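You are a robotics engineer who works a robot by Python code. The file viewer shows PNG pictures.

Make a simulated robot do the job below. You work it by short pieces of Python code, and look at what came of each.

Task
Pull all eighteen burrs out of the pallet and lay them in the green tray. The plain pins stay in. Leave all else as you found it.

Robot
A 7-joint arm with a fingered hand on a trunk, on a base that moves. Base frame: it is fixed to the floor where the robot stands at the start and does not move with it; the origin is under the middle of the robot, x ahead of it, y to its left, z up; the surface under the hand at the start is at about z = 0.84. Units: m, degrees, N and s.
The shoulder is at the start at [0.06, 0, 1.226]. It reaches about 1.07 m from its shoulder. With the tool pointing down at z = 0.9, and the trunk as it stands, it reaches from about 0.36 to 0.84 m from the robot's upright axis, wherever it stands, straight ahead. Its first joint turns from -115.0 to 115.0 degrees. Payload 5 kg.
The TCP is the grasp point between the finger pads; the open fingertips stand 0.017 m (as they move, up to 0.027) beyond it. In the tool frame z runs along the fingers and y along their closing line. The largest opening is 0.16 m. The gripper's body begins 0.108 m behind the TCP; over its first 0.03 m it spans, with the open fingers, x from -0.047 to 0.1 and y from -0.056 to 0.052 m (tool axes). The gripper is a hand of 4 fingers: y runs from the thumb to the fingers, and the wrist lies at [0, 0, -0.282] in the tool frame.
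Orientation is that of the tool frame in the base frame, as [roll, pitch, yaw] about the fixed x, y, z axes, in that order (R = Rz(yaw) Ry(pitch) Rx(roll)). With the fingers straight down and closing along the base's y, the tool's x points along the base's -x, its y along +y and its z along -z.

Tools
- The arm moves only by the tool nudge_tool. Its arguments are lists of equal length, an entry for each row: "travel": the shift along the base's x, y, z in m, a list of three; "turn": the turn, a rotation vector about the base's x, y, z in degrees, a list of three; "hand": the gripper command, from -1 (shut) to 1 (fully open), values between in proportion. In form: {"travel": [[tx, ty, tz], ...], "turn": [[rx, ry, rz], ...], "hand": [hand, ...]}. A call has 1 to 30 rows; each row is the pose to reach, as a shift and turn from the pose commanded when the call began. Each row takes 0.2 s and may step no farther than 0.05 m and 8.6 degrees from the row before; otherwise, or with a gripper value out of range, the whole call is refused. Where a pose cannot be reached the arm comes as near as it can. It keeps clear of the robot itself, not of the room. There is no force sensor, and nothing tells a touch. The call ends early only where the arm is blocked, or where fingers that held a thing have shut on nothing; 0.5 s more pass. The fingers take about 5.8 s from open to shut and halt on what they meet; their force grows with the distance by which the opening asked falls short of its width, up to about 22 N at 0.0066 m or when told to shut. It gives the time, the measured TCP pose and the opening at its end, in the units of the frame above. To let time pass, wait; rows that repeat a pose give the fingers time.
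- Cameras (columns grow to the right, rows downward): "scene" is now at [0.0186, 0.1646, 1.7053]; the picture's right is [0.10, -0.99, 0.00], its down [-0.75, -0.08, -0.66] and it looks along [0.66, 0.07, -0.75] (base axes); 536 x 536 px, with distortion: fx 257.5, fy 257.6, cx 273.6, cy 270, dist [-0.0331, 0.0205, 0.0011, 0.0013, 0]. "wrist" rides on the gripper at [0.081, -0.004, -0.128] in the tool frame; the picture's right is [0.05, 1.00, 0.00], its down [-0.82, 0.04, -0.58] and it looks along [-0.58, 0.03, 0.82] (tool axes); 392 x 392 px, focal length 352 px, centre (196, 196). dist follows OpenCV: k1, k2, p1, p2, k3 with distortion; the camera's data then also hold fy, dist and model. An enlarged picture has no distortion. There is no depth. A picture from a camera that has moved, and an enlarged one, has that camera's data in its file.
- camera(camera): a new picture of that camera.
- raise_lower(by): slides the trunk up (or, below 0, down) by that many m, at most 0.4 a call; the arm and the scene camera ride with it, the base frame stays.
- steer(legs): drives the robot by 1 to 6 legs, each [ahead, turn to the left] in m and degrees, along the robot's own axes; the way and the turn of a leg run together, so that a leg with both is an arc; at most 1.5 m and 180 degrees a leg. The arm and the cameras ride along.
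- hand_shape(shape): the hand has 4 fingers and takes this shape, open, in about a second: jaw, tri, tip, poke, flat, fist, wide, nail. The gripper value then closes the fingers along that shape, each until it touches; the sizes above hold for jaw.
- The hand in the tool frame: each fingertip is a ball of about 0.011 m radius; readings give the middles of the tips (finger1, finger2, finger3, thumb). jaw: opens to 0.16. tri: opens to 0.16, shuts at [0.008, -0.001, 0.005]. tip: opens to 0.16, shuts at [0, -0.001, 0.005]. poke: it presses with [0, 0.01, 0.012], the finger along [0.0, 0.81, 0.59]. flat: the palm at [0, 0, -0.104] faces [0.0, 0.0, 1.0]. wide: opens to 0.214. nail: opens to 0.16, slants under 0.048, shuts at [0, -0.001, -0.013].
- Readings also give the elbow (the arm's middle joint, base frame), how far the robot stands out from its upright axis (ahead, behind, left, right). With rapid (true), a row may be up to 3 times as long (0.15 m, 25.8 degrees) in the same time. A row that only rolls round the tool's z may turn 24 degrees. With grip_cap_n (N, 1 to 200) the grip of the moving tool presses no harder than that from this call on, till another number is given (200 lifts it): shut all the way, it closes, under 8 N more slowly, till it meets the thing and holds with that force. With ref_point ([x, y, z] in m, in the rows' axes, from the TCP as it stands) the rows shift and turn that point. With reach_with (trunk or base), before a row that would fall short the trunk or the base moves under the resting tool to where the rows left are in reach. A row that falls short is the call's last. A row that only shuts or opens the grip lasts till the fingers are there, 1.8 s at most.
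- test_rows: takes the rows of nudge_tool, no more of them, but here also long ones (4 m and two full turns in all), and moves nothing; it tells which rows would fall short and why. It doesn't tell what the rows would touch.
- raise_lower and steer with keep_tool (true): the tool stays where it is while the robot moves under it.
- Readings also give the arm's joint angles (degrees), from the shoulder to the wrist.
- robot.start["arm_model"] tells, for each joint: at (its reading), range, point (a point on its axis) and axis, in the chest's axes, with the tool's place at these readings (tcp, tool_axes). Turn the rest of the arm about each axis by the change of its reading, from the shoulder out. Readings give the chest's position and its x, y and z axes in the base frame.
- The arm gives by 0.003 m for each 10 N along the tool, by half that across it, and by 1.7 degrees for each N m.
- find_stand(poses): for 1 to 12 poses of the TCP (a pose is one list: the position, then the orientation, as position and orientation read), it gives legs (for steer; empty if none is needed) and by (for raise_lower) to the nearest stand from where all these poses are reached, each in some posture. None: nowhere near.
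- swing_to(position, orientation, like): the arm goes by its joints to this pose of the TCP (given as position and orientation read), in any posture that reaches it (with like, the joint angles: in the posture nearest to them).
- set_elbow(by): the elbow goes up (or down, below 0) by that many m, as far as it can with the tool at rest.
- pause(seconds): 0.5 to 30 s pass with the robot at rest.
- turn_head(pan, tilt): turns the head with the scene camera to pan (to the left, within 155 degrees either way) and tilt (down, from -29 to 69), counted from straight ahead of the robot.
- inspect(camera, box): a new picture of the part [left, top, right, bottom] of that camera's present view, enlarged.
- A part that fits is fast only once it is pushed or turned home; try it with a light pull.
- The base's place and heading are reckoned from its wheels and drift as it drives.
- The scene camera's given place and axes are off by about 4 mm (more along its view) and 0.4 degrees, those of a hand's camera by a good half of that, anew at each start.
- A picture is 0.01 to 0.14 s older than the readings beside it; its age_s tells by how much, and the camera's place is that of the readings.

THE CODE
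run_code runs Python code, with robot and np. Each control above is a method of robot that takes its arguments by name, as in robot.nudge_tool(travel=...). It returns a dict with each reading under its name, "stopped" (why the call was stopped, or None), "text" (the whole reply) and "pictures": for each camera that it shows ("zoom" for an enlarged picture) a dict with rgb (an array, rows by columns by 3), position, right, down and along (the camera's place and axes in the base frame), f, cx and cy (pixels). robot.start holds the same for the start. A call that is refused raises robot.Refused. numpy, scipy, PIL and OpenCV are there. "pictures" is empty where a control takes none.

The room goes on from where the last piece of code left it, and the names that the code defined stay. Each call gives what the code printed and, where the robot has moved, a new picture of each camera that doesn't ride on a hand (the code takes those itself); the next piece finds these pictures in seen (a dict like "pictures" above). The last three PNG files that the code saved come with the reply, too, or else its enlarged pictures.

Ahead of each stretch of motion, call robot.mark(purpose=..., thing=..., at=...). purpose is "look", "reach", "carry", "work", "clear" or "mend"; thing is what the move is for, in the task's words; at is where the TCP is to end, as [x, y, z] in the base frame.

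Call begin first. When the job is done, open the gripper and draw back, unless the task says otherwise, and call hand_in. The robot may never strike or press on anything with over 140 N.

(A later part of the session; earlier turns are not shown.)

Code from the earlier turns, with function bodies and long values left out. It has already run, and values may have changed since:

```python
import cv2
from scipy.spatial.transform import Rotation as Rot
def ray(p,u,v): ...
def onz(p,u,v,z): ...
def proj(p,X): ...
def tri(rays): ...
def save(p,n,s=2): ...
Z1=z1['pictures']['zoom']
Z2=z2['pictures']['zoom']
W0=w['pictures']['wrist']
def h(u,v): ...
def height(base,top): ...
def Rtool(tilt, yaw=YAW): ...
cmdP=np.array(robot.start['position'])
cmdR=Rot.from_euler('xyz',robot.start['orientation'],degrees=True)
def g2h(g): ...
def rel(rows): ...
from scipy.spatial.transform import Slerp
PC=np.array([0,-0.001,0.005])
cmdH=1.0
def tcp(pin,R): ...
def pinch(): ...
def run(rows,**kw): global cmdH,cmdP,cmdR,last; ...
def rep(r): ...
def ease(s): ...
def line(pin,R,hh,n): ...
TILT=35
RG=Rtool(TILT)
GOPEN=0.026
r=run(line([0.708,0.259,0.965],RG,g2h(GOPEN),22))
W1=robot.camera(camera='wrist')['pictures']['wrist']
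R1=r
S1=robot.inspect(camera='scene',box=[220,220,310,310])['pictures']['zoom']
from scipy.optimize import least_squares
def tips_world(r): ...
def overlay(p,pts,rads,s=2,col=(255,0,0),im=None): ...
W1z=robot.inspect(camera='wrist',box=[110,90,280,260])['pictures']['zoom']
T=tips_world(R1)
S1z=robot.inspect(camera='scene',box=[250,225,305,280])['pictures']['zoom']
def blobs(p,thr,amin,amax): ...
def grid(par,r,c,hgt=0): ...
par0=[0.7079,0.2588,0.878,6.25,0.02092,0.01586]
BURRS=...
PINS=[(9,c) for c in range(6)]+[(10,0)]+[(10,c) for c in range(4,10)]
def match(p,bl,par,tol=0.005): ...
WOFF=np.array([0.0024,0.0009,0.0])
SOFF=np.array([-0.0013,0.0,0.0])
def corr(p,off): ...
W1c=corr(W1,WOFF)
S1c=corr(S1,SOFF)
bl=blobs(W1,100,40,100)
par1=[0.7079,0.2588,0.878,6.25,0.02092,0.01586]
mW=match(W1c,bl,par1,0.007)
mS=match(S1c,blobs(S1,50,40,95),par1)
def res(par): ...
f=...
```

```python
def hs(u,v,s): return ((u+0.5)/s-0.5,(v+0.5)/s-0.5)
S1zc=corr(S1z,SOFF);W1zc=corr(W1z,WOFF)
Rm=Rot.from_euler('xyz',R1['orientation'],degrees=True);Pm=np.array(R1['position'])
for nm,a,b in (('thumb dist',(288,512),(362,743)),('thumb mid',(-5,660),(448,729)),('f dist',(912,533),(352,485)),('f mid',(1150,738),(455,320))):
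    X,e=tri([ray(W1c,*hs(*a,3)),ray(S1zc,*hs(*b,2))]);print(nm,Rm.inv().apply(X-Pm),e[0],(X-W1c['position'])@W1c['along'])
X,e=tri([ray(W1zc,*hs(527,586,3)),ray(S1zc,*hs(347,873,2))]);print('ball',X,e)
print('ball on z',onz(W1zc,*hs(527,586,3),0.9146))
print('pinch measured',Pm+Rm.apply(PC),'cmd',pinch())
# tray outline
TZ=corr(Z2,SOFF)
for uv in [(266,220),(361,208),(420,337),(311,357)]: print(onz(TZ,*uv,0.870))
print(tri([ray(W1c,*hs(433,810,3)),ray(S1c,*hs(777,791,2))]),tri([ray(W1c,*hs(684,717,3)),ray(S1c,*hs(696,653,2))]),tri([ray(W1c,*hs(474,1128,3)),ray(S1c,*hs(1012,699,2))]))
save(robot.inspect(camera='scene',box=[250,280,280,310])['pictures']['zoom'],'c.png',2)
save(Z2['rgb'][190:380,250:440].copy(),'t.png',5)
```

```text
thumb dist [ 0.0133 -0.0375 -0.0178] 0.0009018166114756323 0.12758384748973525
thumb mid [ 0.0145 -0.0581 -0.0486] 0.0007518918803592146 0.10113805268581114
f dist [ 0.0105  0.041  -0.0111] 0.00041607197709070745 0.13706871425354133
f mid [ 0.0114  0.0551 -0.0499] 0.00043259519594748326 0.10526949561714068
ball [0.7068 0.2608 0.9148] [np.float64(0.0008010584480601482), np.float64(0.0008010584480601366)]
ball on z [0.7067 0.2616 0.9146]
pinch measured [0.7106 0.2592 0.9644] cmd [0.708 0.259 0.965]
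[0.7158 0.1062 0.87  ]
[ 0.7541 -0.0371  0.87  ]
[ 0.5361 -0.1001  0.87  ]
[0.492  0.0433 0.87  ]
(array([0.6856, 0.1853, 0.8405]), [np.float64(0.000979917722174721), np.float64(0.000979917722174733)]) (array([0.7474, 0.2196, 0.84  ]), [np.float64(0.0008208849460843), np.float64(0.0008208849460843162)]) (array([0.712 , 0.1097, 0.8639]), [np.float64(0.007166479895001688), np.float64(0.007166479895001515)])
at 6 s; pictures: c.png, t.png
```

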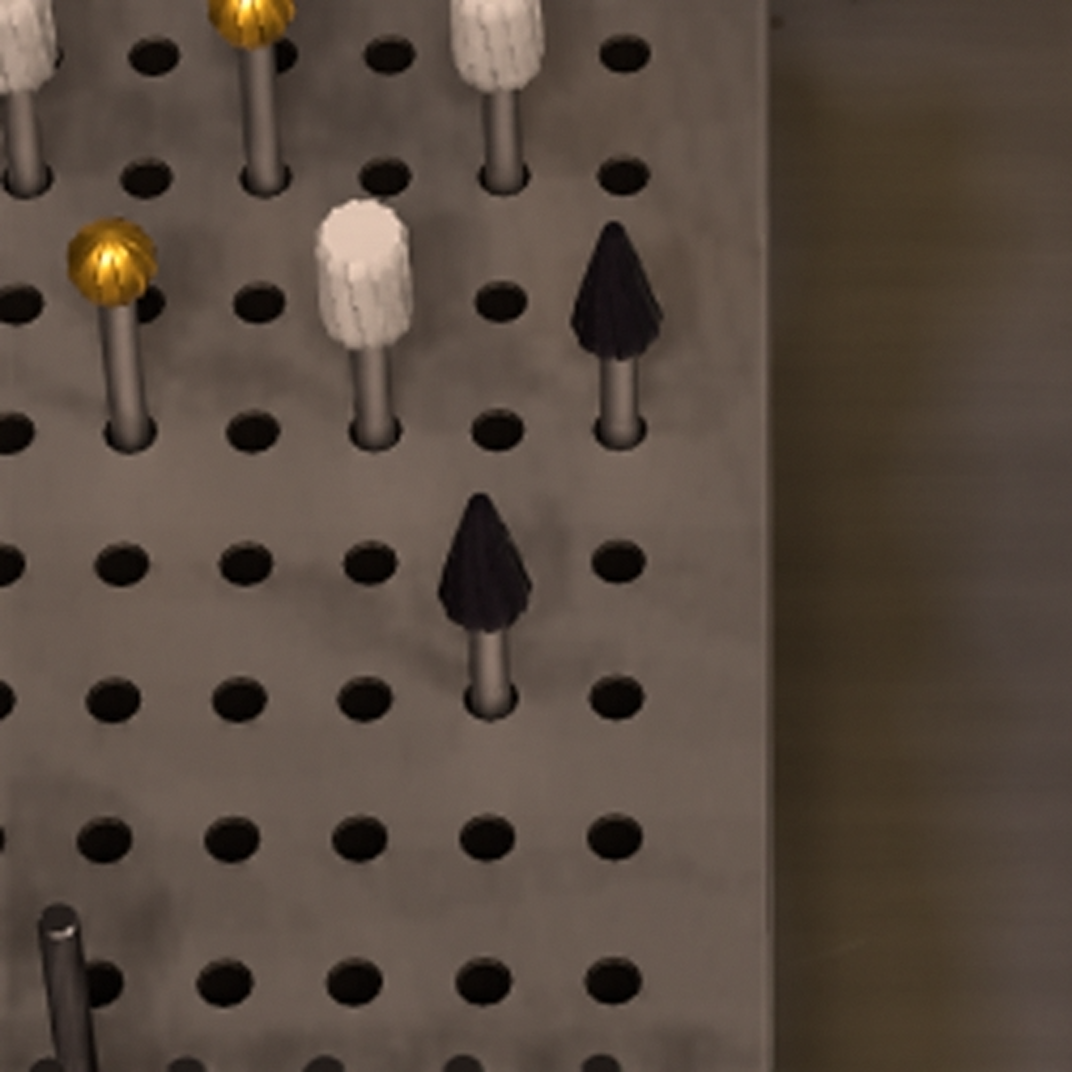

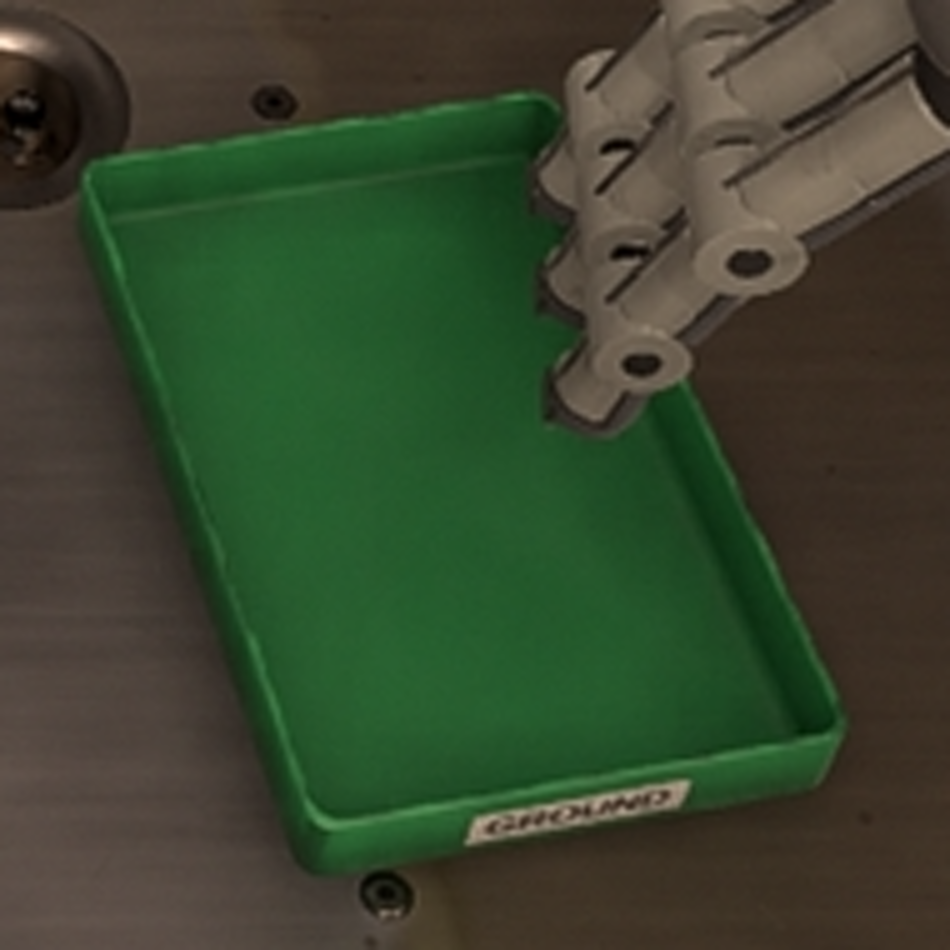

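```python
PAR=np.array([0.7066,0.2616,0.879,5.9,0.021,0.016])
def sph(c,r,n=150):
    i=np.arange(n)+0.5;ph=np.arccos(1-2*i/n);th=np.pi*(1+5**.5)*i
    return np.array(c)+r*np.stack([np.cos(th)*np.sin(ph),np.sin(th)*np.sin(ph),np.cos(ph)],1)
def cylx(c,r,hl):
    return np.array([[c[0]+x,c[1]+r*np.cos(a),c[2]+r*np.sin(a)] for x in np.linspace(-hl,hl,7) for a in np.linspace(0,2*np.pi,24,endpoint=False)])
def caps(a,b,r,k=4): return np.vstack([sph(np.array(a)+(np.array(b)-a)*t,r,80) for t in np.linspace(0,1,k)])
def handpts(g):
    d=(g-0.026)/2
    tt=[0,-0.0245-d,0.0045];td=[0,-0.0375-d*.8,-0.0178];tm=[0,-0.058-d*.5,-0.0486]
    ft=[0,0.022+d,0.0064];fd=[0,0.041+d*.8,-0.011];fm=[0,0.055+d*.5,-0.05]
    P={'thumb':np.vstack([caps(tt,td,0.0118),cylx(td,0.013,0.0135),caps(td,tm,0.012),cylx(tm,0.016,0.0145),cylx([0,tt[1]-0.005,tt[2]+0.011],0.002,0.006)]),
       'finger':np.vstack([caps(ft,fd,0.0105),cylx(fd,0.011,0.011),caps(fd,fm,0.011),cylx(fm,0.013,0.012),cylx([0,ft[1]+0.002,ft[2]+0.010],0.002,0.006)]),
       'spare':np.vstack([caps([s*0.03,0.124,-0.014],[s*0.03,0.045,-0.105],0.013,10) for s in (1,-1)]),
       'body':np.array([[x,y,z] for x in np.linspace(-0.05,0.1,16) for y in np.linspace(-0.056,0.056,9) for z in (-0.108,-0.14) if x<0.055 or abs(y)<0.03])}
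    return P
GH={'ball':0.034,'cyl':0.029,'cone':0.022}
def clear_pallet(key,left,g=GOPEN,R=RG):
    pin=grid(PAR,*key,GH[BURRS[key]]);T=tcp(pin,R);best=(9,)
    for nm,P in handpts(g).items():
        Q=T+R.apply(P)
        for k in list(left)+PINS:
            if k==key: continue
            rad,top=(0.003,0.047) if k in PINS else (0.006,0.043)
            B=grid(PAR,*k);dr=np.maximum(np.linalg.norm(Q[:,:2]-B[:2],axis=1)-rad,0);dz=np.maximum(Q[:,2]-B[2]-top,0)
            d=np.hypot(dr,dz).min()
            if d<best[0]: best=(round(d,4),nm,k)
    return best
ORDER=sorted(BURRS,key=lambda k:(-k[1],k[0]))
left=list(ORDER)
for k in ORDER:
    print(k,BURRS[k],clear_pallet(k,left),clear_pallet(k,left,0.022));left.remove(k)
# tray
def t5(u,v): return (250+(u+.5)/5-.5,190+(v+.5)/5-.5)
print('front bottom',onz(TZ,*t5(330,874),0.84),onz(TZ,*t5(815,787),0.84))
for z in (0.865,0.87):
    print(z,'front rim',onz(TZ,*t5(335,822),z),onz(TZ,*t5(830,735),z),'far rim',onz(TZ,*t5(100,160),z),onz(TZ,*t5(530,93),z),'left',onz(TZ,*t5(87,185),z),onz(TZ,*t5(305,805),z),'right',onz(TZ,*t5(838,712),z),onz(TZ,*t5(690,395),z))
print('far floor',onz(TZ,*t5(115,218),0.843),onz(TZ,*t5(520,155),0.843))
```

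```text
(0, 9) ball (np.float64(0.0065), 'thumb', (2, 8)) (np.float64(0.0084), 'thumb', (2, 8))
(4, 9) cone (np.float64(0.0036), 'finger', (2, 8)) (np.float64(0.0037), 'finger', (2, 8))
(2, 8) cyl (np.float64(0.0036), 'finger', (0, 7)) (np.float64(0.0037), 'finger', (0, 7))
(6, 8) cone (np.float64(0.0), 'spare', (0, 7)) (np.float64(0.0), 'spare', (0, 7))
(0, 7) cone (np.float64(0.0053), 'thumb', (2, 6)) (np.float64(0.0057), 'thumb', (2, 6))
(4, 7) cyl (np.float64(0.0036), 'finger', (2, 6)) (np.float64(0.0037), 'finger', (2, 6))
(2, 6) ball (np.float64(0.0039), 'finger', (0, 5)) (np.float64(0.004), 'finger', (0, 5))
(0, 5) cone (np.float64(0.0053), 'thumb', (2, 4)) (np.float64(0.0057), 'thumb', (2, 4))
(4, 5) ball (np.float64(0.0039), 'finger', (2, 4)) (np.float64(0.004), 'finger', (2, 4))
(2, 4) cyl (np.float64(0.0036), 'finger', (0, 3)) (np.float64(0.0037), 'finger', (0, 3))
(0, 3) ball (np.float64(0.0065), 'thumb', (2, 2)) (np.float64(0.0084), 'thumb', (2, 2))
(4, 3) cone (np.float64(0.0036), 'finger', (2, 2)) (np.float64(0.0037), 'finger', (2, 2))
(2, 2) cyl (np.float64(0.0036), 'finger', (0, 1)) (np.float64(0.0037), 'finger', (0, 1))
(6, 2) ball (np.float64(0.0039), 'finger', (4, 1)) (np.float64(0.004), 'finger', (4, 1))
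(0, 1) cyl (np.float64(0.0057), 'thumb', (2, 0)) (np.float64(0.006), 'thumb', (2, 0))
(4, 1) ball (np.float64(0.0039), 'finger', (2, 0)) (np.float64(0.004), 'finger', (2, 0))
(2, 0) cone (np.float64(0.0252), 'thumb', (6, 0)) (np.float64(0.0257), 'thumb', (6, 0))
(6, 0) cyl (np.float64(0.0049), 'thumb', (9, 2)) (np.float64(0.005), 'thumb', (9, 2))
front bottom [0.4986 0.0331 0.84  ] [ 0.5381 -0.0979  0.84  ]
0.865 front rim [0.5    0.0353 0.865 ] [ 0.5392 -0.096   0.865 ] far rim [0.7174 0.1004 0.865 ] [ 0.7573 -0.03    0.865 ] left [0.7073 0.1041 0.865 ] [0.5042 0.0429 0.865 ] right [ 0.5465 -0.0989  0.865 ] [ 0.6474 -0.0688  0.865 ]
0.87 front rim [0.4971 0.036  0.87  ] [ 0.5361 -0.0944  0.87  ] far rim [0.7132 0.1008 0.87  ] [ 0.7529 -0.0289  0.87  ] left [0.7032 0.1045 0.87  ] [0.5013 0.0437 0.87  ] right [ 0.5434 -0.0973  0.87  ] [ 0.6437 -0.0674  0.87  ]
far floor [0.7132 0.0937 0.843 ] [ 0.7508 -0.0306  0.843 ]
at 6 s; pictures: none, as the robot has not moved
```

```python
ORDER=[(0,9),(4,9),(2,8),(0,7),(6,8),(4,7),(2,6),(0,5),(4,5),(2,4),(0,3),(4,3),(2,2),(0,1),(6,2),(4,1),(2,0),(6,0)]
left=list(ORDER)
for k in ORDER:
    c=clear_pallet(k,left);left.remove(k)
    if c[0]<0.0035: print(k,c)
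def mpinch(r): return np.array(r['position'])+Rot.from_euler('xyz',r['orientation'],degrees=True).apply(PC)
bias=mpinch(last)-pinch()
tgt=grid(PAR,0,9,GH['ball'])-bias
robot.mark(purpose='reach',thing='burr',at=tcp(tgt,RG).tolist())
r=run(line(tgt,RG,cmdH,4));rep(r)
def look(r,name='g'):
    Wz=corr(robot.inspect(camera='wrist',box=[110,90,280,260])['pictures']['zoom'],WOFF)
    P=mpinch(r);S=robot.start['pictures']['scene'];u,v=proj(S,P)
    Sz=corr(robot.inspect(camera='scene',box=[int(u-24),int(v-24),int(u+24),int(v+24)])['pictures']['zoom'],SOFF)
    T=tips_world(r)[[1,3]]
    a=overlay(Wz,list(T)+[T.mean(0)],[0.011,0.011,0.0005],2);b=cv2.resize(overlay(Sz,list(T)+[T.mean(0)],[0.011,0.011,0.0005],2),(784,784),interpolation=cv2.INTER_AREA)
    save(np.hstack([a,b]),name+'.png',1);return Wz,Sz
Wz,Sz=look(r)
W2=corr(robot.camera(camera='wrist')['pictures']['wrist'],WOFF)
m2=match(W2,blobs(W2,80,90,160),PAR,0.006)
f=least_squares(lambda q:np.concatenate([(proj(W2,grid([*q,0.021,0.016],r_,c_))-uv) for r_,c_,uv in m2]),PAR[:4],loss='soft_l1',f_scale=0.3,x_scale=[1e-3]*3+[1]);print(len(m2),f.x,np.abs(f.fun).mean(),mpinch(r))
```

```text
t 7.0 err mm [ 0.6  0.3 -0.7] rot [-0.    0.    0.05] gap 0.0263 tips [0.0005, 0.0219, 0.0064] [0.0004, -0.0245, 0.0045] q [-7.3, 59.9, 1.8, 72.7, 25.1, 64.0, -43.0] elbow [0.408, 0.0467, 1.3856]
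14 [0.7069 0.2602 0.8795 5.7222] 0.09673856037964258 [0.7046 0.2616 0.9129]
at 7 s; pictures: scene, g.png
```

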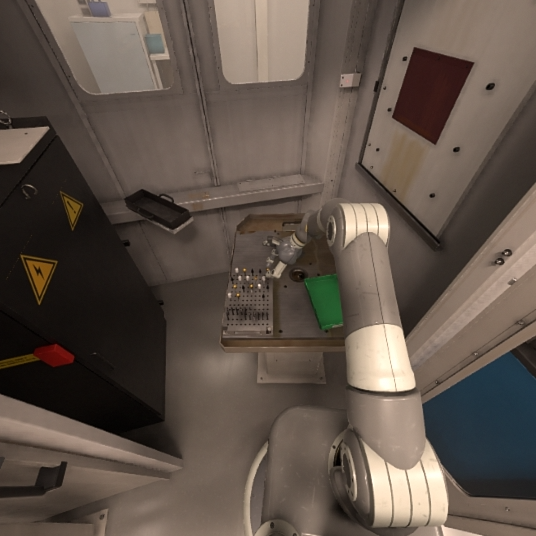

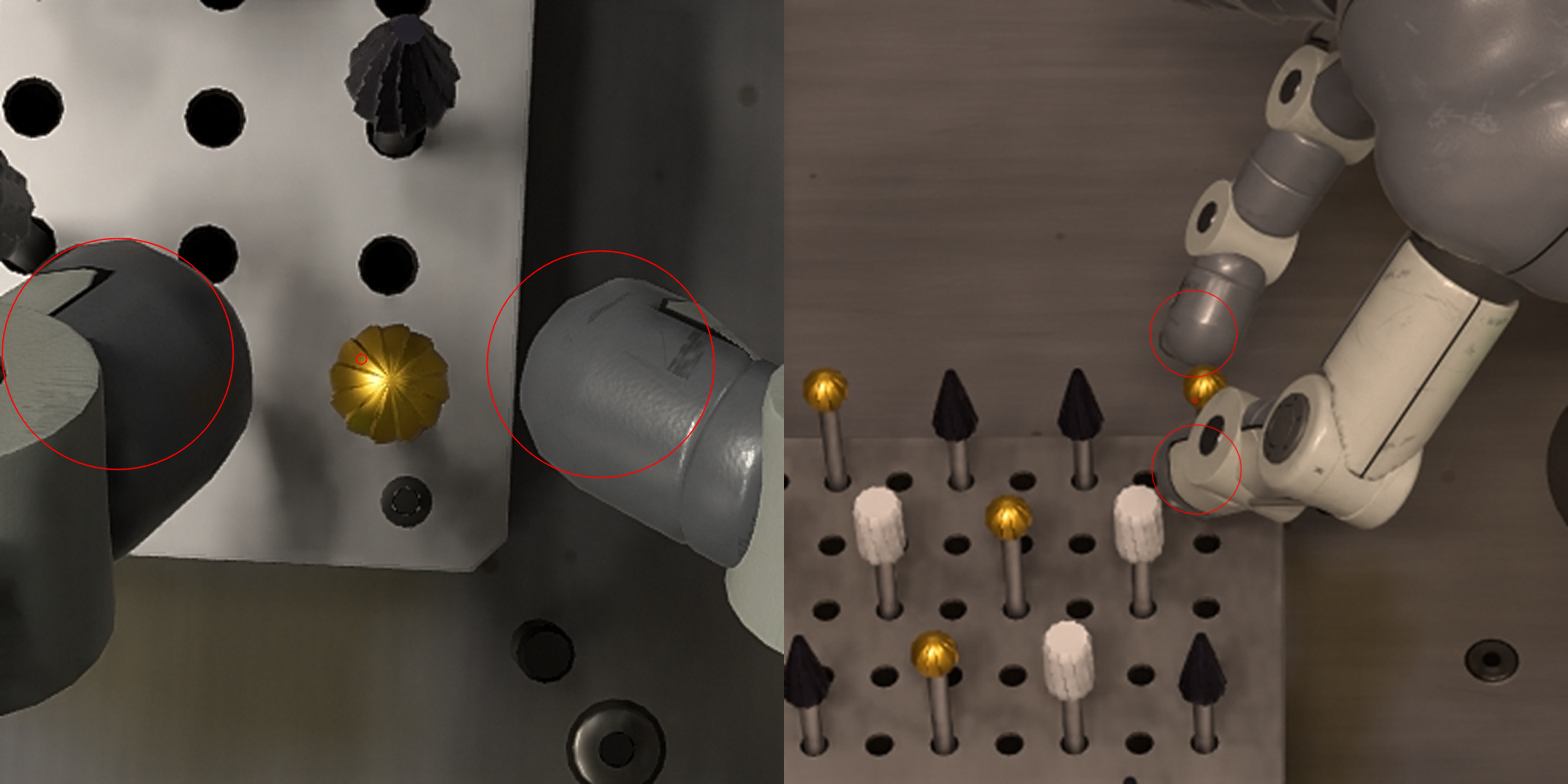

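```python
Wraw=robot.camera(camera='wrist')['pictures']['wrist']
def intool(p,P,R): return R.inv().apply(p['position']-P),R.inv().apply(np.array([p['right'],p['down'],p['along']]))
s0=intool(W0,np.array(robot.start['position']),Rot.from_euler('xyz',robot.start['orientation'],degrees=True))
s1=intool(W1,tcp([0.708,0.259,0.965],RG),RG);s2=intool(Wraw,cmdP,cmdR)
for s in (s0,s1,s2): print(s[0],s[1].ravel())
CAX=Rot.from_matrix(np.mean([s0[1],s1[1],s2[1]],0).T).as_matrix().T;CP=np.mean([s0[0],s1[0],s2[0]],0)
u,v=hs(386,385,2);d=(PC-CP)@CAX[2]
CP2=PC-d*(CAX[2]+CAX[0]*(u-Wz['cx'])/Wz['f']+CAX[1]*(v-Wz['cy'])/Wz['f']);print(CP,CP2)
def wfix(p):
    q=dict(p);q['position']=cmdP+cmdR.apply(CP2);q['right'],q['down'],q['along']=cmdR.apply(CAX);return q
def fitgrid(p):
    dz=p['position'][2]-PAR[2];A=np.pi*(0.0034*p['f']/dz)**2
    m=[]
    for c,st in blobs(p,70,A*0.72,A*1.25):
        if abs(st[2]-st[3])>2: continue
        X=onz(p,*c,PAR[2]);best=min(((np.linalg.norm(grid(PAR,r_,k)-X),r_,k) for r_ in range(12) for k in range(10)))
        if best[0]<0.005 and best[1:] not in LEFT and best[1:] not in PINS: m.append((best[1],best[2],c))
    f=least_squares(lambda q:np.concatenate([(proj(p,grid([*q,0.021,0.016],r_,c_))-uv) for r_,c_,uv in m]),PAR[:4],loss='cauchy',f_scale=0.3,x_scale=[1e-3]*3+[1])
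    return np.array([*f.x,0.021,0.016]),len(m),np.median(np.abs(f.fun))
LEFT=list(ORDER)
g=fitgrid(wfix(Wraw));print(g,pinch())
robot.mark(purpose='work',thing='burr',at=(cmdP+[0,0,0.045]).tolist())
r=run([(cmdP,cmdR,-1.0)],grip_cap_n=10);rep(r)
look(r,'g');
if 0.006<r['finger_gap']<0.014:
    r=run(line(pinch()+[0,0,0.045],RG,-1.0,5));rep(r);look(r,'g2')
```

```text
[ 0.0808 -0.004  -0.1296] [ 0.0527  0.9986  0.0004 -0.815   0.0432 -0.5778 -0.5771  0.0301  0.8162]
[ 0.0821 -0.0051 -0.1259] [ 0.0578  0.9983 -0.001  -0.8149  0.0466 -0.5778 -0.5768  0.0342  0.8162]
[ 0.0806 -0.0037 -0.1281] [ 0.0518  0.9987  0.0003 -0.8161  0.0427 -0.5763 -0.5756  0.0297  0.8171]
[ 0.0812 -0.0043 -0.1278] [ 0.0815 -0.0044 -0.1276]
(array([0.704 , 0.2615, 0.8794, 5.8127, 0.021 , 0.016 ]), 14, np.float64(0.1014093666259015)) [0.704  0.2614 0.9136]
t 8.7 err mm [ 0.4  0.5 -0.7] rot [-0.    0.    0.05] gap 0.0081 tips [0.0002, 0.012, 0.0059] [0.0005, -0.0174, 0.003] q [-7.3, 59.8, 1.8, 72.7, 25.2, 63.9, -42.9] elbow [0.4112, 0.0472, 1.388]
t 10.1 err mm [0.1 0.2 0.6] rot [ 0.01 -0.08 -0.01] gap 0.0081 tips [0.0002, 0.012, 0.0059] [0.0005, -0.0174, 0.003] q [-7.6, 55.4, 1.4, 73.9, 23.2, 67.0, -41.4] elbow [0.4, 0.0463, 1.4116]
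at 10 s; pictures: scene, g.png, g2.png
```

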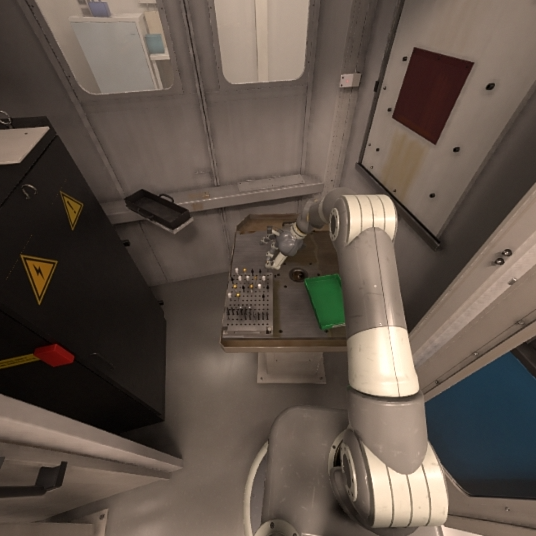

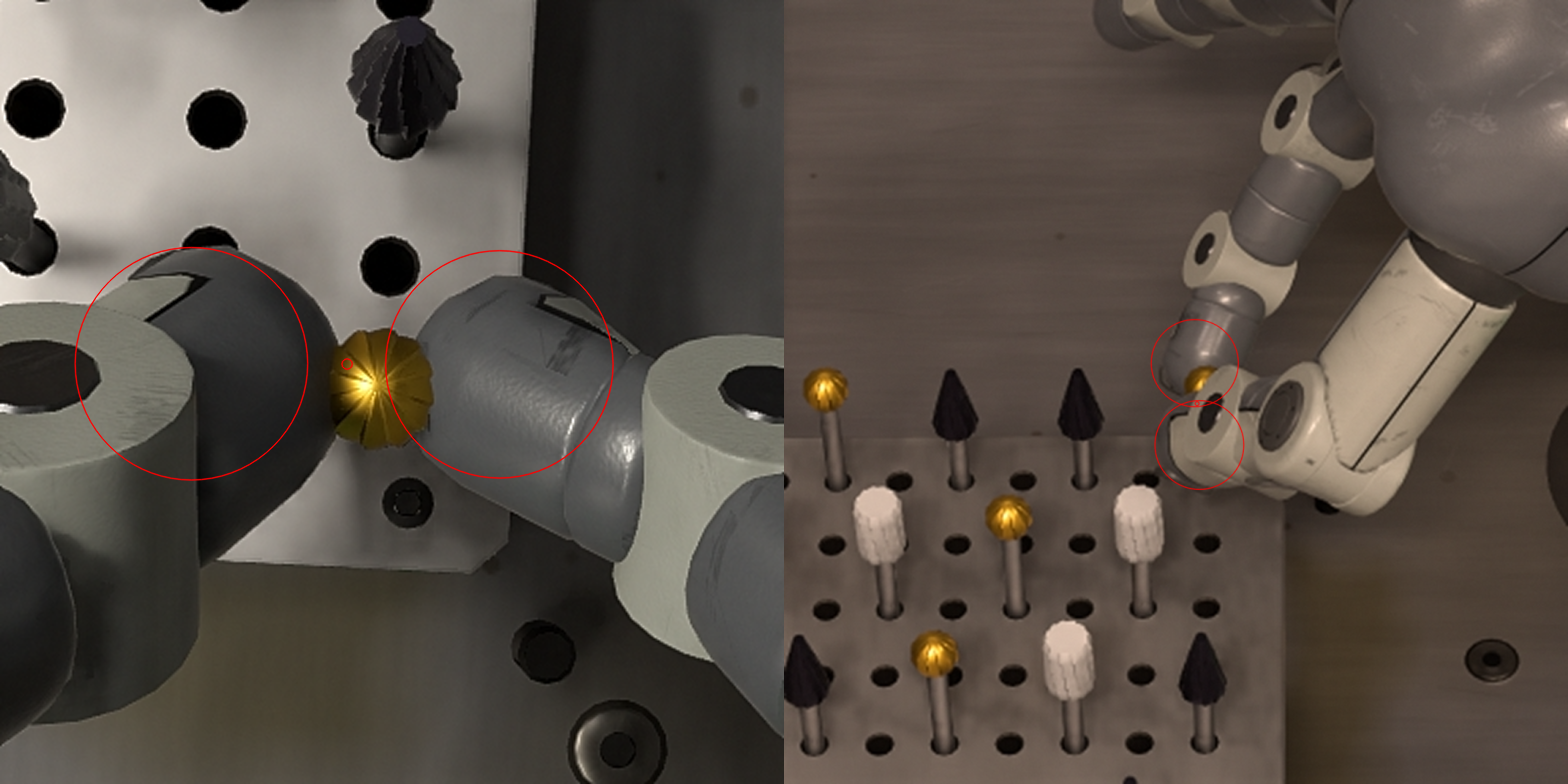

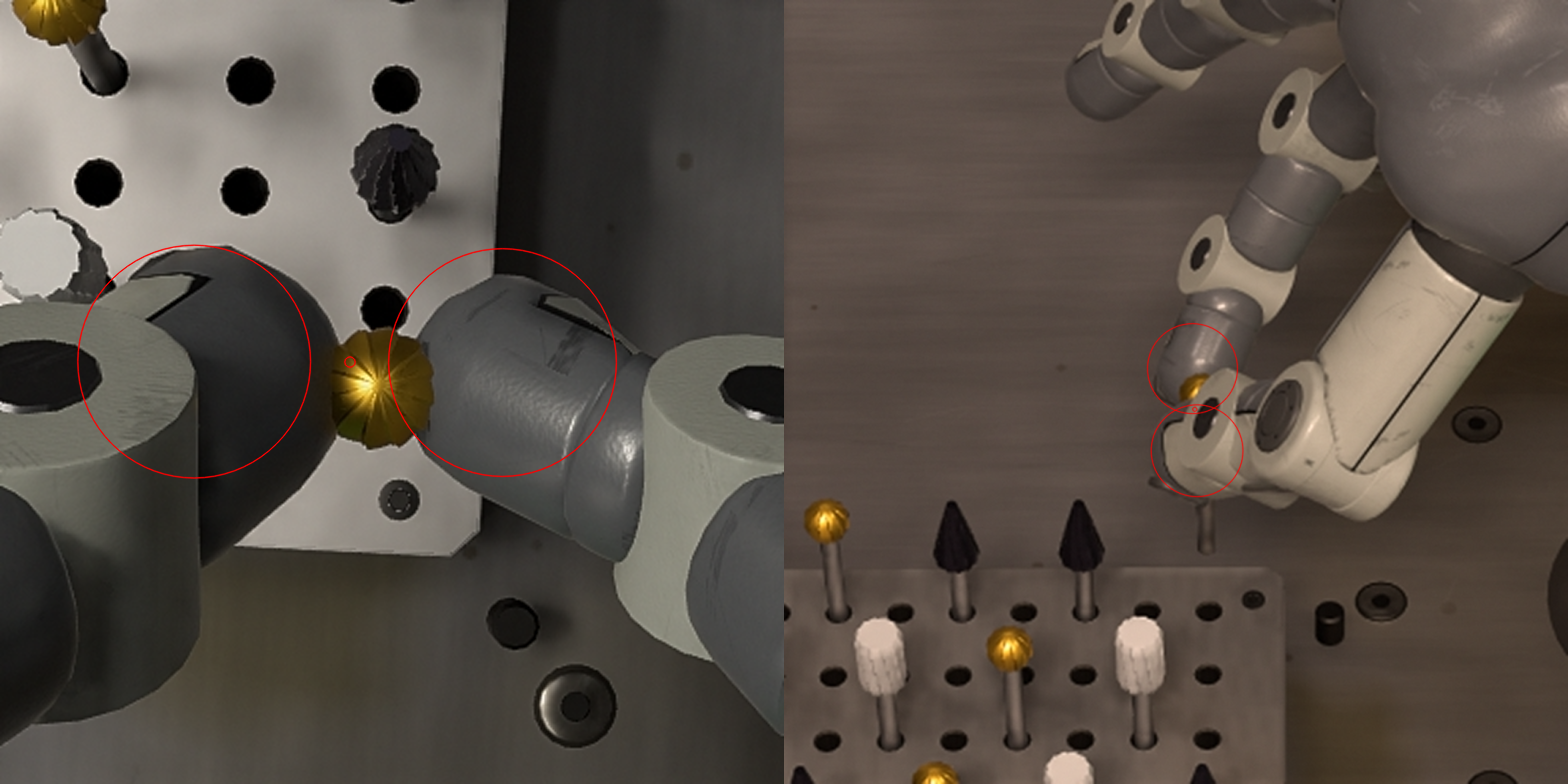

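```python
PAR=g[0].copy()
LEFT.remove((0,9))
TO=np.array([0.494,0.042,0.843]);TA=17.0
EU=np.array([np.cos(np.radians(TA)),np.sin(np.radians(TA)),0]);EV=np.array([EU[1],-EU[0],0])
def tray(u,v,hh=0): return TO+u*EU+v*EV+np.array([0,0,hh])
def totray(X): X=np.array(X)-TO;return np.stack([X@EU,X@EV,X[...,2]],-1)
def Rlay(tilt=-35,lean=12,yaw=13):
    return Rot.from_euler('z',yaw,degrees=True)*Rot.from_euler('y',-lean,degrees=True)*Rtool(tilt,0)
RL=Rlay()
def burrpts(kind):
    dn=RG.inv().apply([0,0,-1]);return caps(PC,PC+dn*(GH[kind]+0.021-0.002),0.003,8)
def clear_env(T,R,gp,kind=None,skip=None):
    out={}
    P=handpts(gp)
    if kind: P['burr']=burrpts(kind)
    for nm,Q in P.items():
        Q=T+R.apply(Q);t=totray(Q)
        du=np.maximum(-t[:,0],t[:,0]-0.226);dv=np.maximum(-t[:,1],t[:,1]-0.148)
        sd=np.where((du<0)&(dv<0),np.maximum(du,dv),np.hypot(np.maximum(du,0),np.maximum(dv,0)))
        out[nm+'/wall']=np.hypot(np.maximum(np.abs(sd)-0.003,0),np.maximum(t[:,2]-0.025,0)).min()
        out[nm+'/floor']=t[:,2].min()
        dm=9
        for k in LEFT+PINS:
            if k==skip: continue
            rad,top=(0.003,0.047) if k in PINS else (0.006,0.043)
            B=grid(PAR,*k);dm=min(dm,np.hypot(np.maximum(np.linalg.norm(Q[:,:2]-B[:2],axis=1)-rad,0),np.maximum(Q[:,2]-B[2]-top,0)).min())
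        out[nm+'/pins']=dm
    return out
def worst(o,n=3): return [(k,round(float(v)*1e3,1)) for k,v in sorted(o.items(),key=lambda x:x[1])[:n]]
print('burr dir in tray',totray(TO+(RL*RG.inv()).apply([0,0,-1])))
for u,v,kind in ((0.178,0.08,'ball'),(0.178,0.032,'cone'),(0.05,0.032,'cone'),(0.05,0.085,'cyl')):
    print(u,v,worst(clear_env(tcp(tray(u,v,0.024),RL),RL,GOPEN,kind),6))
from scipy.interpolate import PchipInterpolator
def trap(s,a=0.3):
    s=np.clip(s,0,1);vm=1/(1-a)
    return vm*s*s/(2*a) if s<a else (1-vm*(1-s)**2/(2*a) if s>1-a else vm*(s-a/2))
def arc(P0,P1,R1,hh,n,i0,i1,zk):
    sl=Slerp([0,1],Rot.concatenate([cmdR,R1]));zf=PchipInterpolator(*zip(*zk));rows=[]
    for i in range(1,n+1):
        s=float(np.clip(trap((i-i0)/(i1-i0)),0,1));p=P0+(P1-P0)*s;p[2]=zf(i);Ri=sl(s);rows.append((tcp(p,Ri),Ri,hh))
    return rows
def pathclear(rows,gp,kind=None,skip=None):
    o={}
    for T,R,_ in rows:
        for k,v in clear_env(T,R,gp,kind,skip).items(): o[k]=min(o.get(k,9),v)
    return worst(o,4)
P0=pinch();P1=tray(0.176,0.078,0.026)
rows=arc(P0,P1,RL,-1,15,0,13,[(0,P0[2]),(3,P0[2]),(11,P1[2]+0.035),(14,P1[2]+0.005),(15,P1[2])])
pc=pathclear(rows,0.01,'ball');print(pc);tr=robot.test_rows(**rel(rows))['text'];print(tr)
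if pc[0][1]>2 and tr.startswith('every'):
    robot.mark(purpose='carry',thing='burr',at=rows[-1][0].tolist())
    r=run(rows);rep(r);look(r,'g')
    Wt=robot.camera(camera='wrist')['pictures']['wrist'];save(Wt,'w.png',3)
```

```text
burr dir in tray [ 0.0054  0.9424 -0.3345]
0.178 0.08 [('burr/floor', 3.3), ('thumb/floor', 4.6), ('finger/wall', 6.2), ('burr/wall', 12.1), ('finger/floor', 15.0), ('thumb/wall', 34.5)]
0.178 0.032 [('thumb/wall', 1.4), ('thumb/floor', 4.6), ('finger/wall', 6.2), ('burr/floor', 7.3), ('finger/floor', 15.0), ('burr/wall', 26.0)]
0.05 0.032 [('thumb/wall', 0.0), ('thumb/floor', 4.6), ('burr/floor', 7.3), ('spare/wall', 10.7), ('finger/floor', 15.0), ('finger/wall', 17.6)]
0.05 0.085 [('thumb/wall', 0.0), ('thumb/floor', 4.6), ('burr/floor', 5.0), ('burr/wall', 11.8), ('finger/floor', 15.0), ('spare/floor', 35.6)]
[('burr/floor', 5.3), ('thumb/floor', 8.3), ('finger/wall', 10.3), ('burr/wall', 14.1)]
every row is in reach
fingertips at the last pose, as now bent (base frame): [[0.775, 0.066, 0.874], [0.698, 0.022, 0.871], [0.778, 0.016, 0.906], [0.669, 0.017, 0.868]]
t 13.6 err mm [0.3 0.1 0.6] rot [-0.17 -0.06 -0.19] gap 0.0074 tips [0.0002, 0.012, 0.0059] [0.0004, -0.016, 0.0031] q [-49.6, 65.8, -44.1, 95.8, -1.3, 29.4, 6.1] elbow [0.3162, 0.2589, 1.3577]
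at 14 s; pictures: scene, g.png, w.png
```

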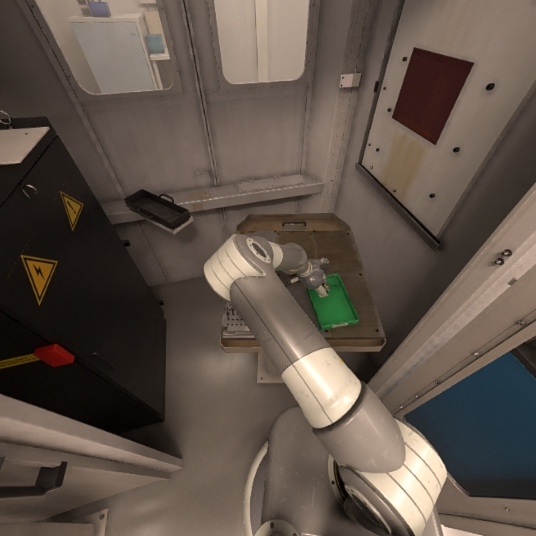

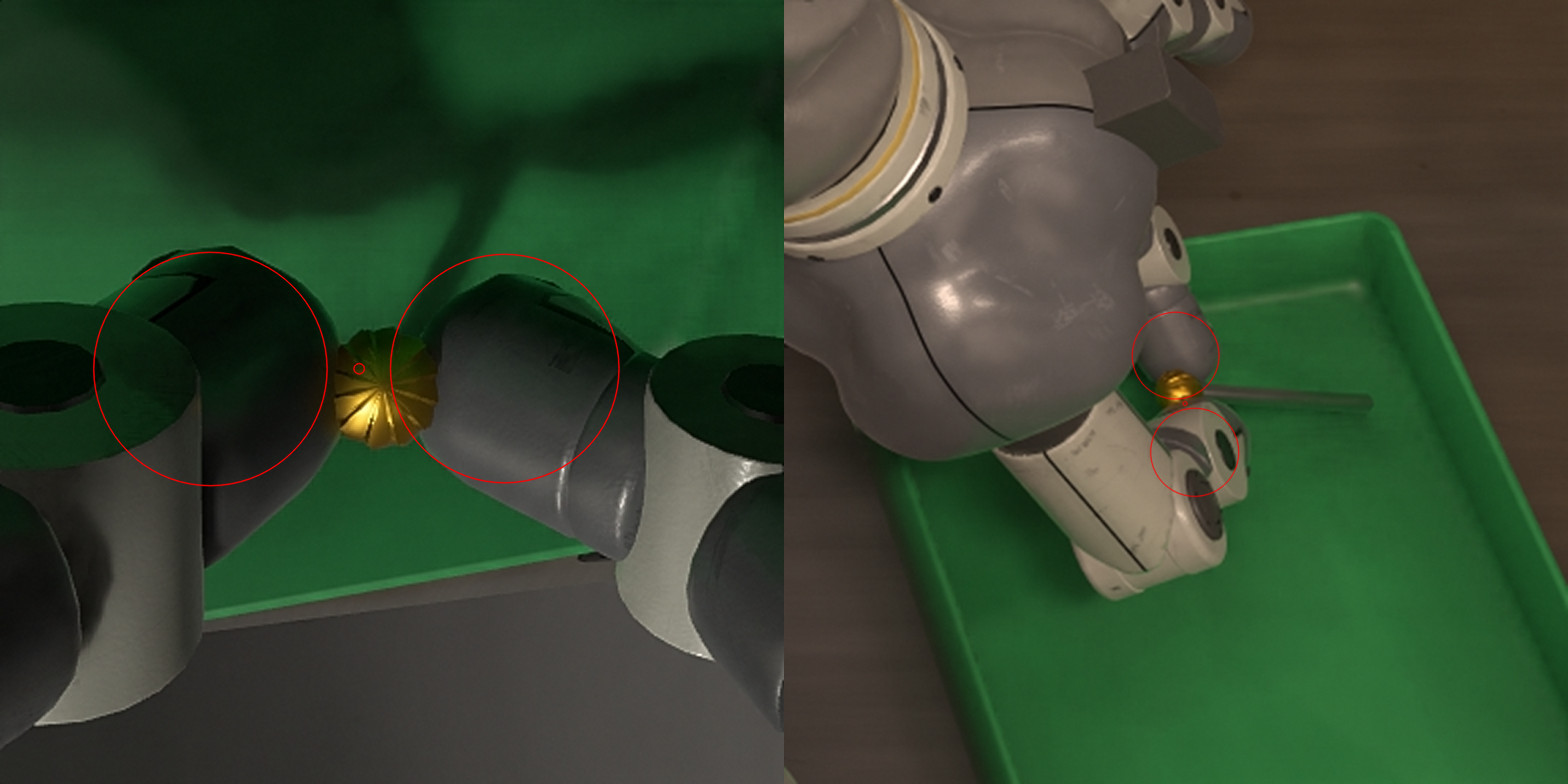

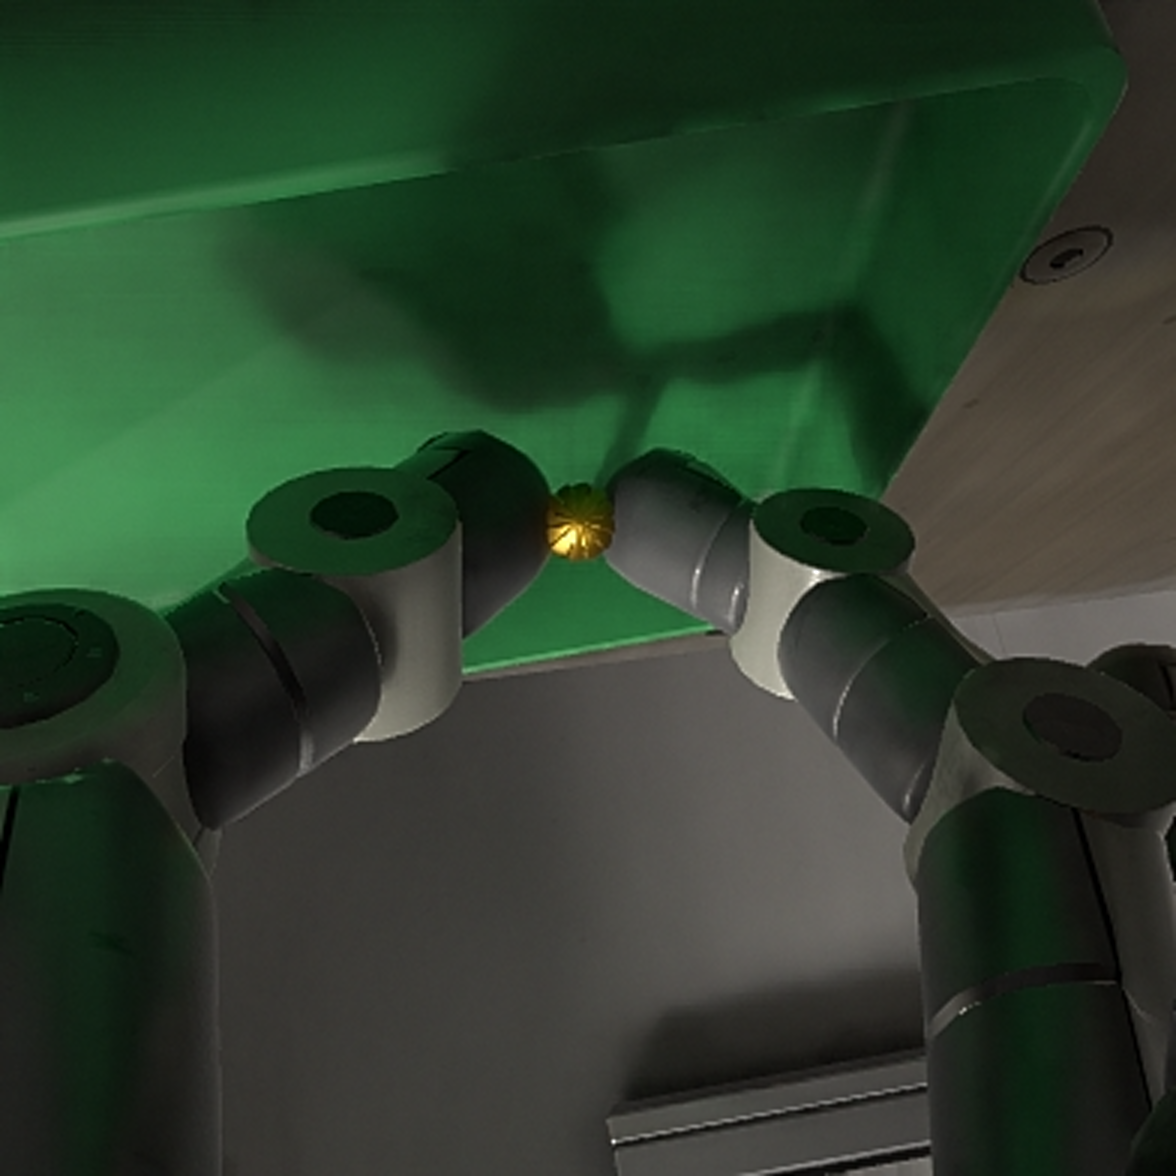

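```python
Pn=cmdP+[0,0,-0.003]
robot.mark(purpose='clear',thing='burr',at=Pn.tolist())
r=run([(Pn,cmdR,-1.0),(Pn,cmdR,g2h(0.024))]);rep(r);look(r,'g')
def traypic(name='t.png',s=2):
    p=corr(robot.inspect(camera='scene',box=[297,268,367,338])['pictures']['zoom'],SOFF)
    if name: save(p,name,s)
    return p
tp=traypic()
```

```text
t 15.1 err mm [0.2 0.7 0.3] rot [-0.17 -0.06 -0.19] gap 0.024 tips [0.0003, 0.0226, 0.0072] [-0.0004, -0.0248, 0.0034] q [-49.5, 66.2, -44.0, 95.6, -1.2, 29.2, 6.3] elbow [0.3166, 0.2613, 1.3598]
at 15 s; pictures: scene, g.png, t.png
```

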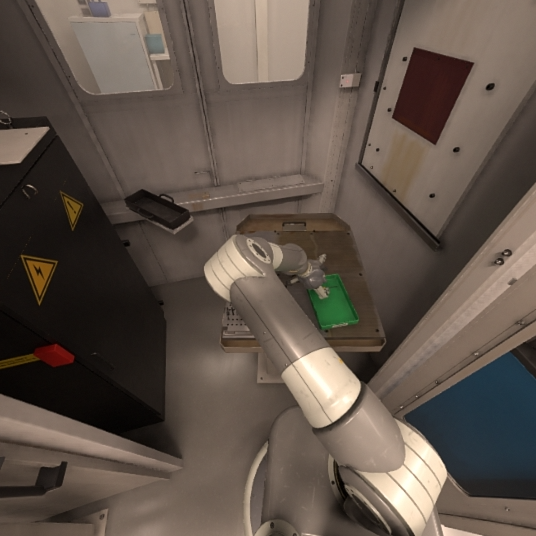

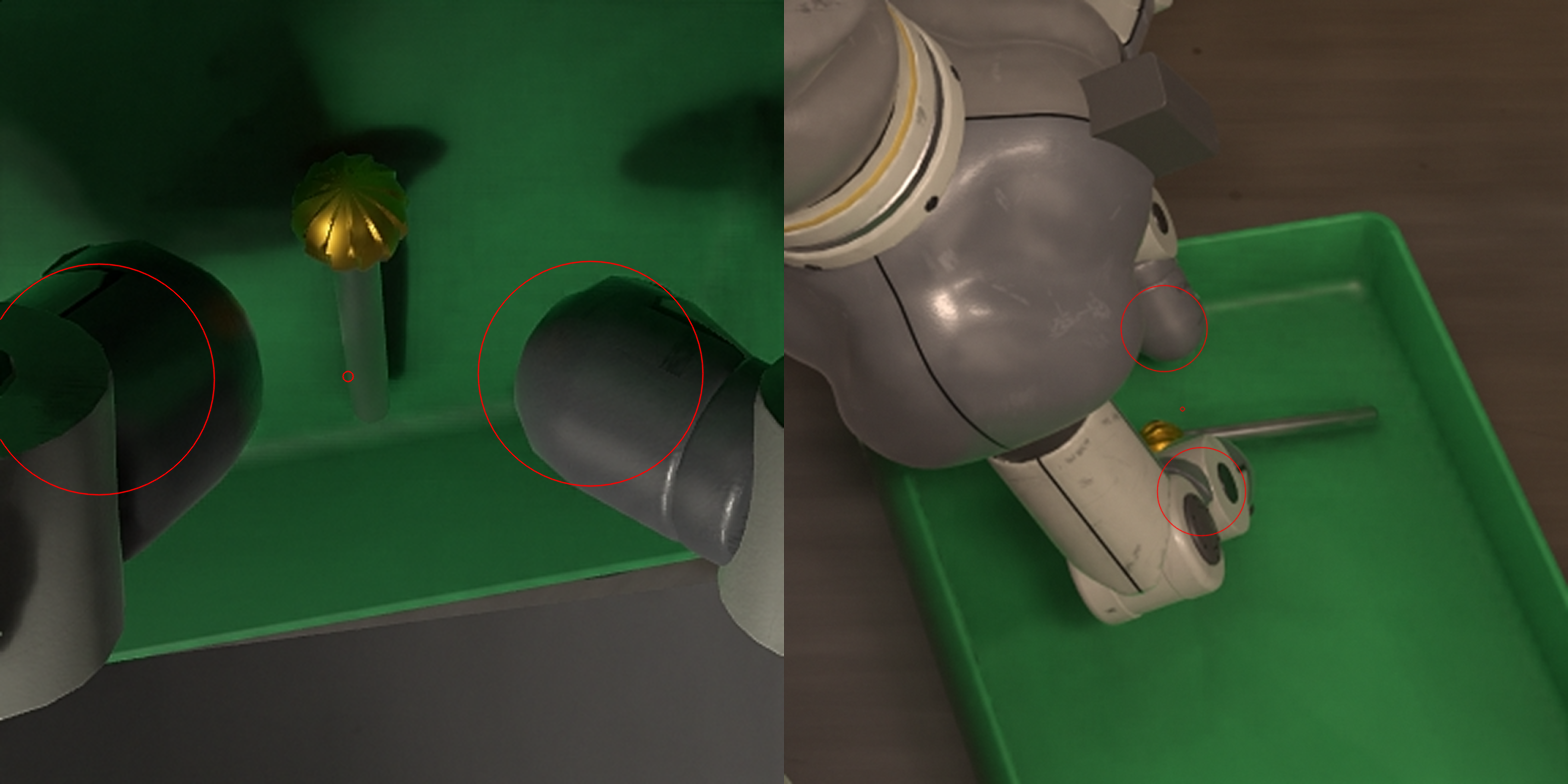

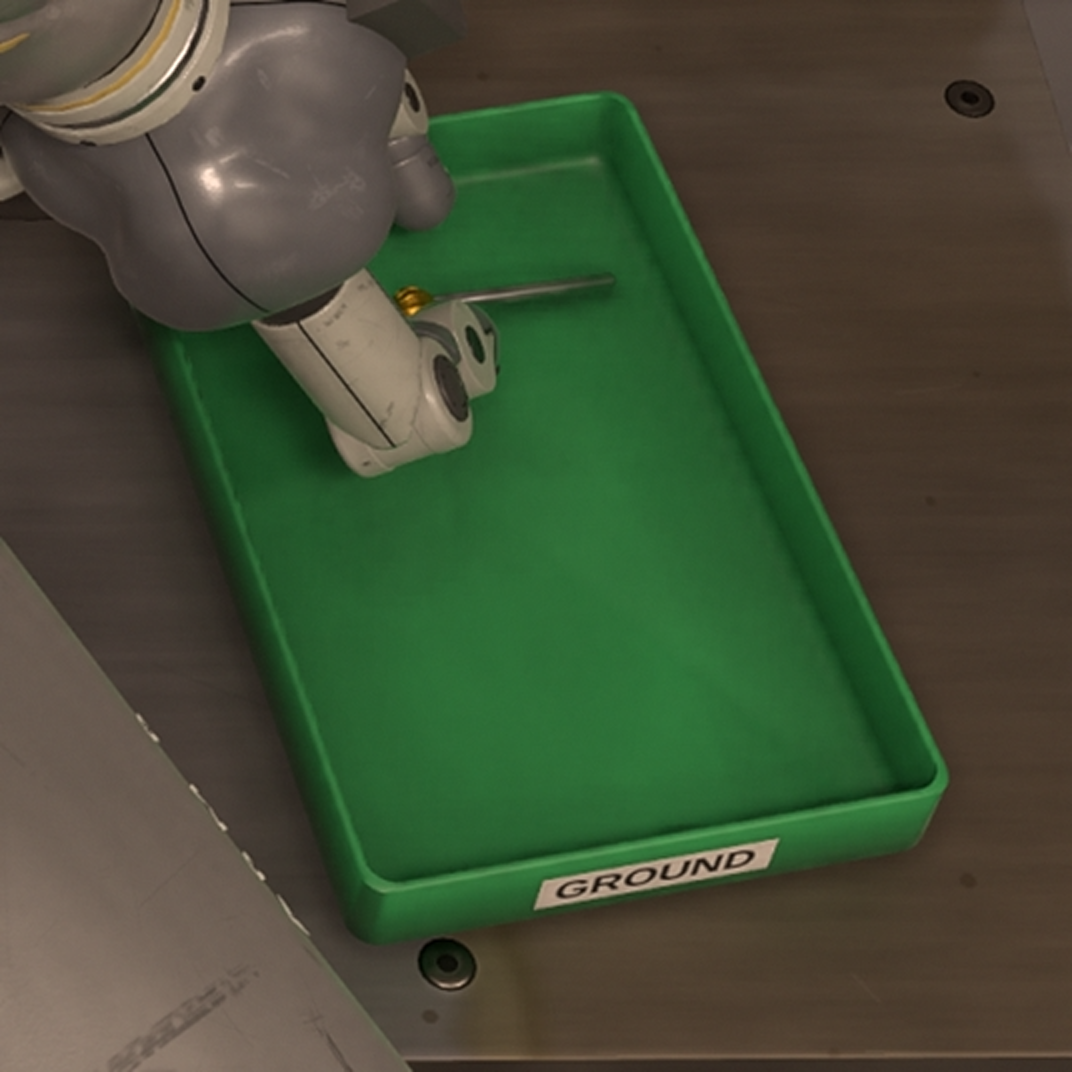

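```python
GOPEN=0.024
def check_steps(rows):
    p,R=cmdP,cmdR;ms=0;mr=0
    for T,Ri,_ in rows:
        ms=max(ms,np.linalg.norm(T-p));mr=max(mr,np.degrees((Ri*R.inv()).magnitude()));p,R=T,Ri
    return round(ms,4),round(mr,2)
def approach(key):
    kind=BURRS[key];P0=pinch();P1=grid(PAR,*key,GH[kind])
    for m in range(13,20):
        rows=arc(P0,P1,RG,g2h(GOPEN),m+4,1,m+1,[(0,P0[2]),(1,P0[2]+0.008),(3,P0[2]+0.04),(m-4,0.955),(m,0.945),(m+3,P1[2]+0.006),(m+4,P1[2])])
        ms,mr=check_steps(rows)
        if ms<0.046 and mr<8.3: break
    pc=pathclear(rows,GOPEN,None,key)
    assert pc[0][1]>3,pc
    tr=robot.test_rows(**rel(rows))['text'];assert tr.startswith('every'),tr
    robot.mark(purpose='reach',thing='burr',at=rows[-1][0].tolist())
    r=run(rows);rep(r);assert not r['stopped']
    return measure(key)
def measure(key):
    global Wl
    Wl=wfix(robot.camera(camera='wrist')['pictures']['wrist'])
    gp,n,e=fitgrid(Wl);err=grid(gp,*key,GH[BURRS[key]])-pinch()
    print(key,BURRS[key],'holes',n,'res',round(e,2),'offset mm',np.round(err*1e3,1),'yaw',round(gp[3],2))
    return err
err=approach((4,9));look(last,'g')
for u,v,kind in ((0.178,0.036,'cone'),(0.064,0.036,'cone'),(0.064,0.085,'cyl'),(0.06,0.085,'ball')):
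    print(u,v,worst(clear_env(tcp(tray(u,v,0.023),RL),RL,GOPEN,kind),4))
```

```text
t 18.9 err mm [-0.2 -0.1  0.2] rot [0.06 0.34 0.08] gap 0.0239 tips [0.0003, 0.0226, 0.0072] [-0.0004, -0.0248, 0.0034] q [-5.0, 51.9, 5.2, 92.9, 32.9, 52.5, -48.7] elbow [0.3834, 0.0318, 1.4349]
(4, 9) cone holes 32 res 0.15 offset mm [ 1.1 -0.9  0.1] yaw 5.7
0.178 0.036 [('thumb/wall', 3.8), ('thumb/floor', 3.8), ('finger/wall', 5.4), ('burr/floor', 6.3)]
0.064 0.036 [('thumb/wall', 3.8), ('thumb/floor', 3.8), ('burr/floor', 6.3), ('spare/wall', 10.4)]
0.064 0.085 [('thumb/floor', 3.8), ('burr/floor', 4.0), ('thumb/wall', 7.8), ('burr/wall', 11.8)]
0.06 0.085 [('burr/floor', 2.3), ('thumb/floor', 3.8), ('burr/wall', 7.1), ('thumb/wall', 7.5)]
at 19 s; pictures: scene, g.png
```

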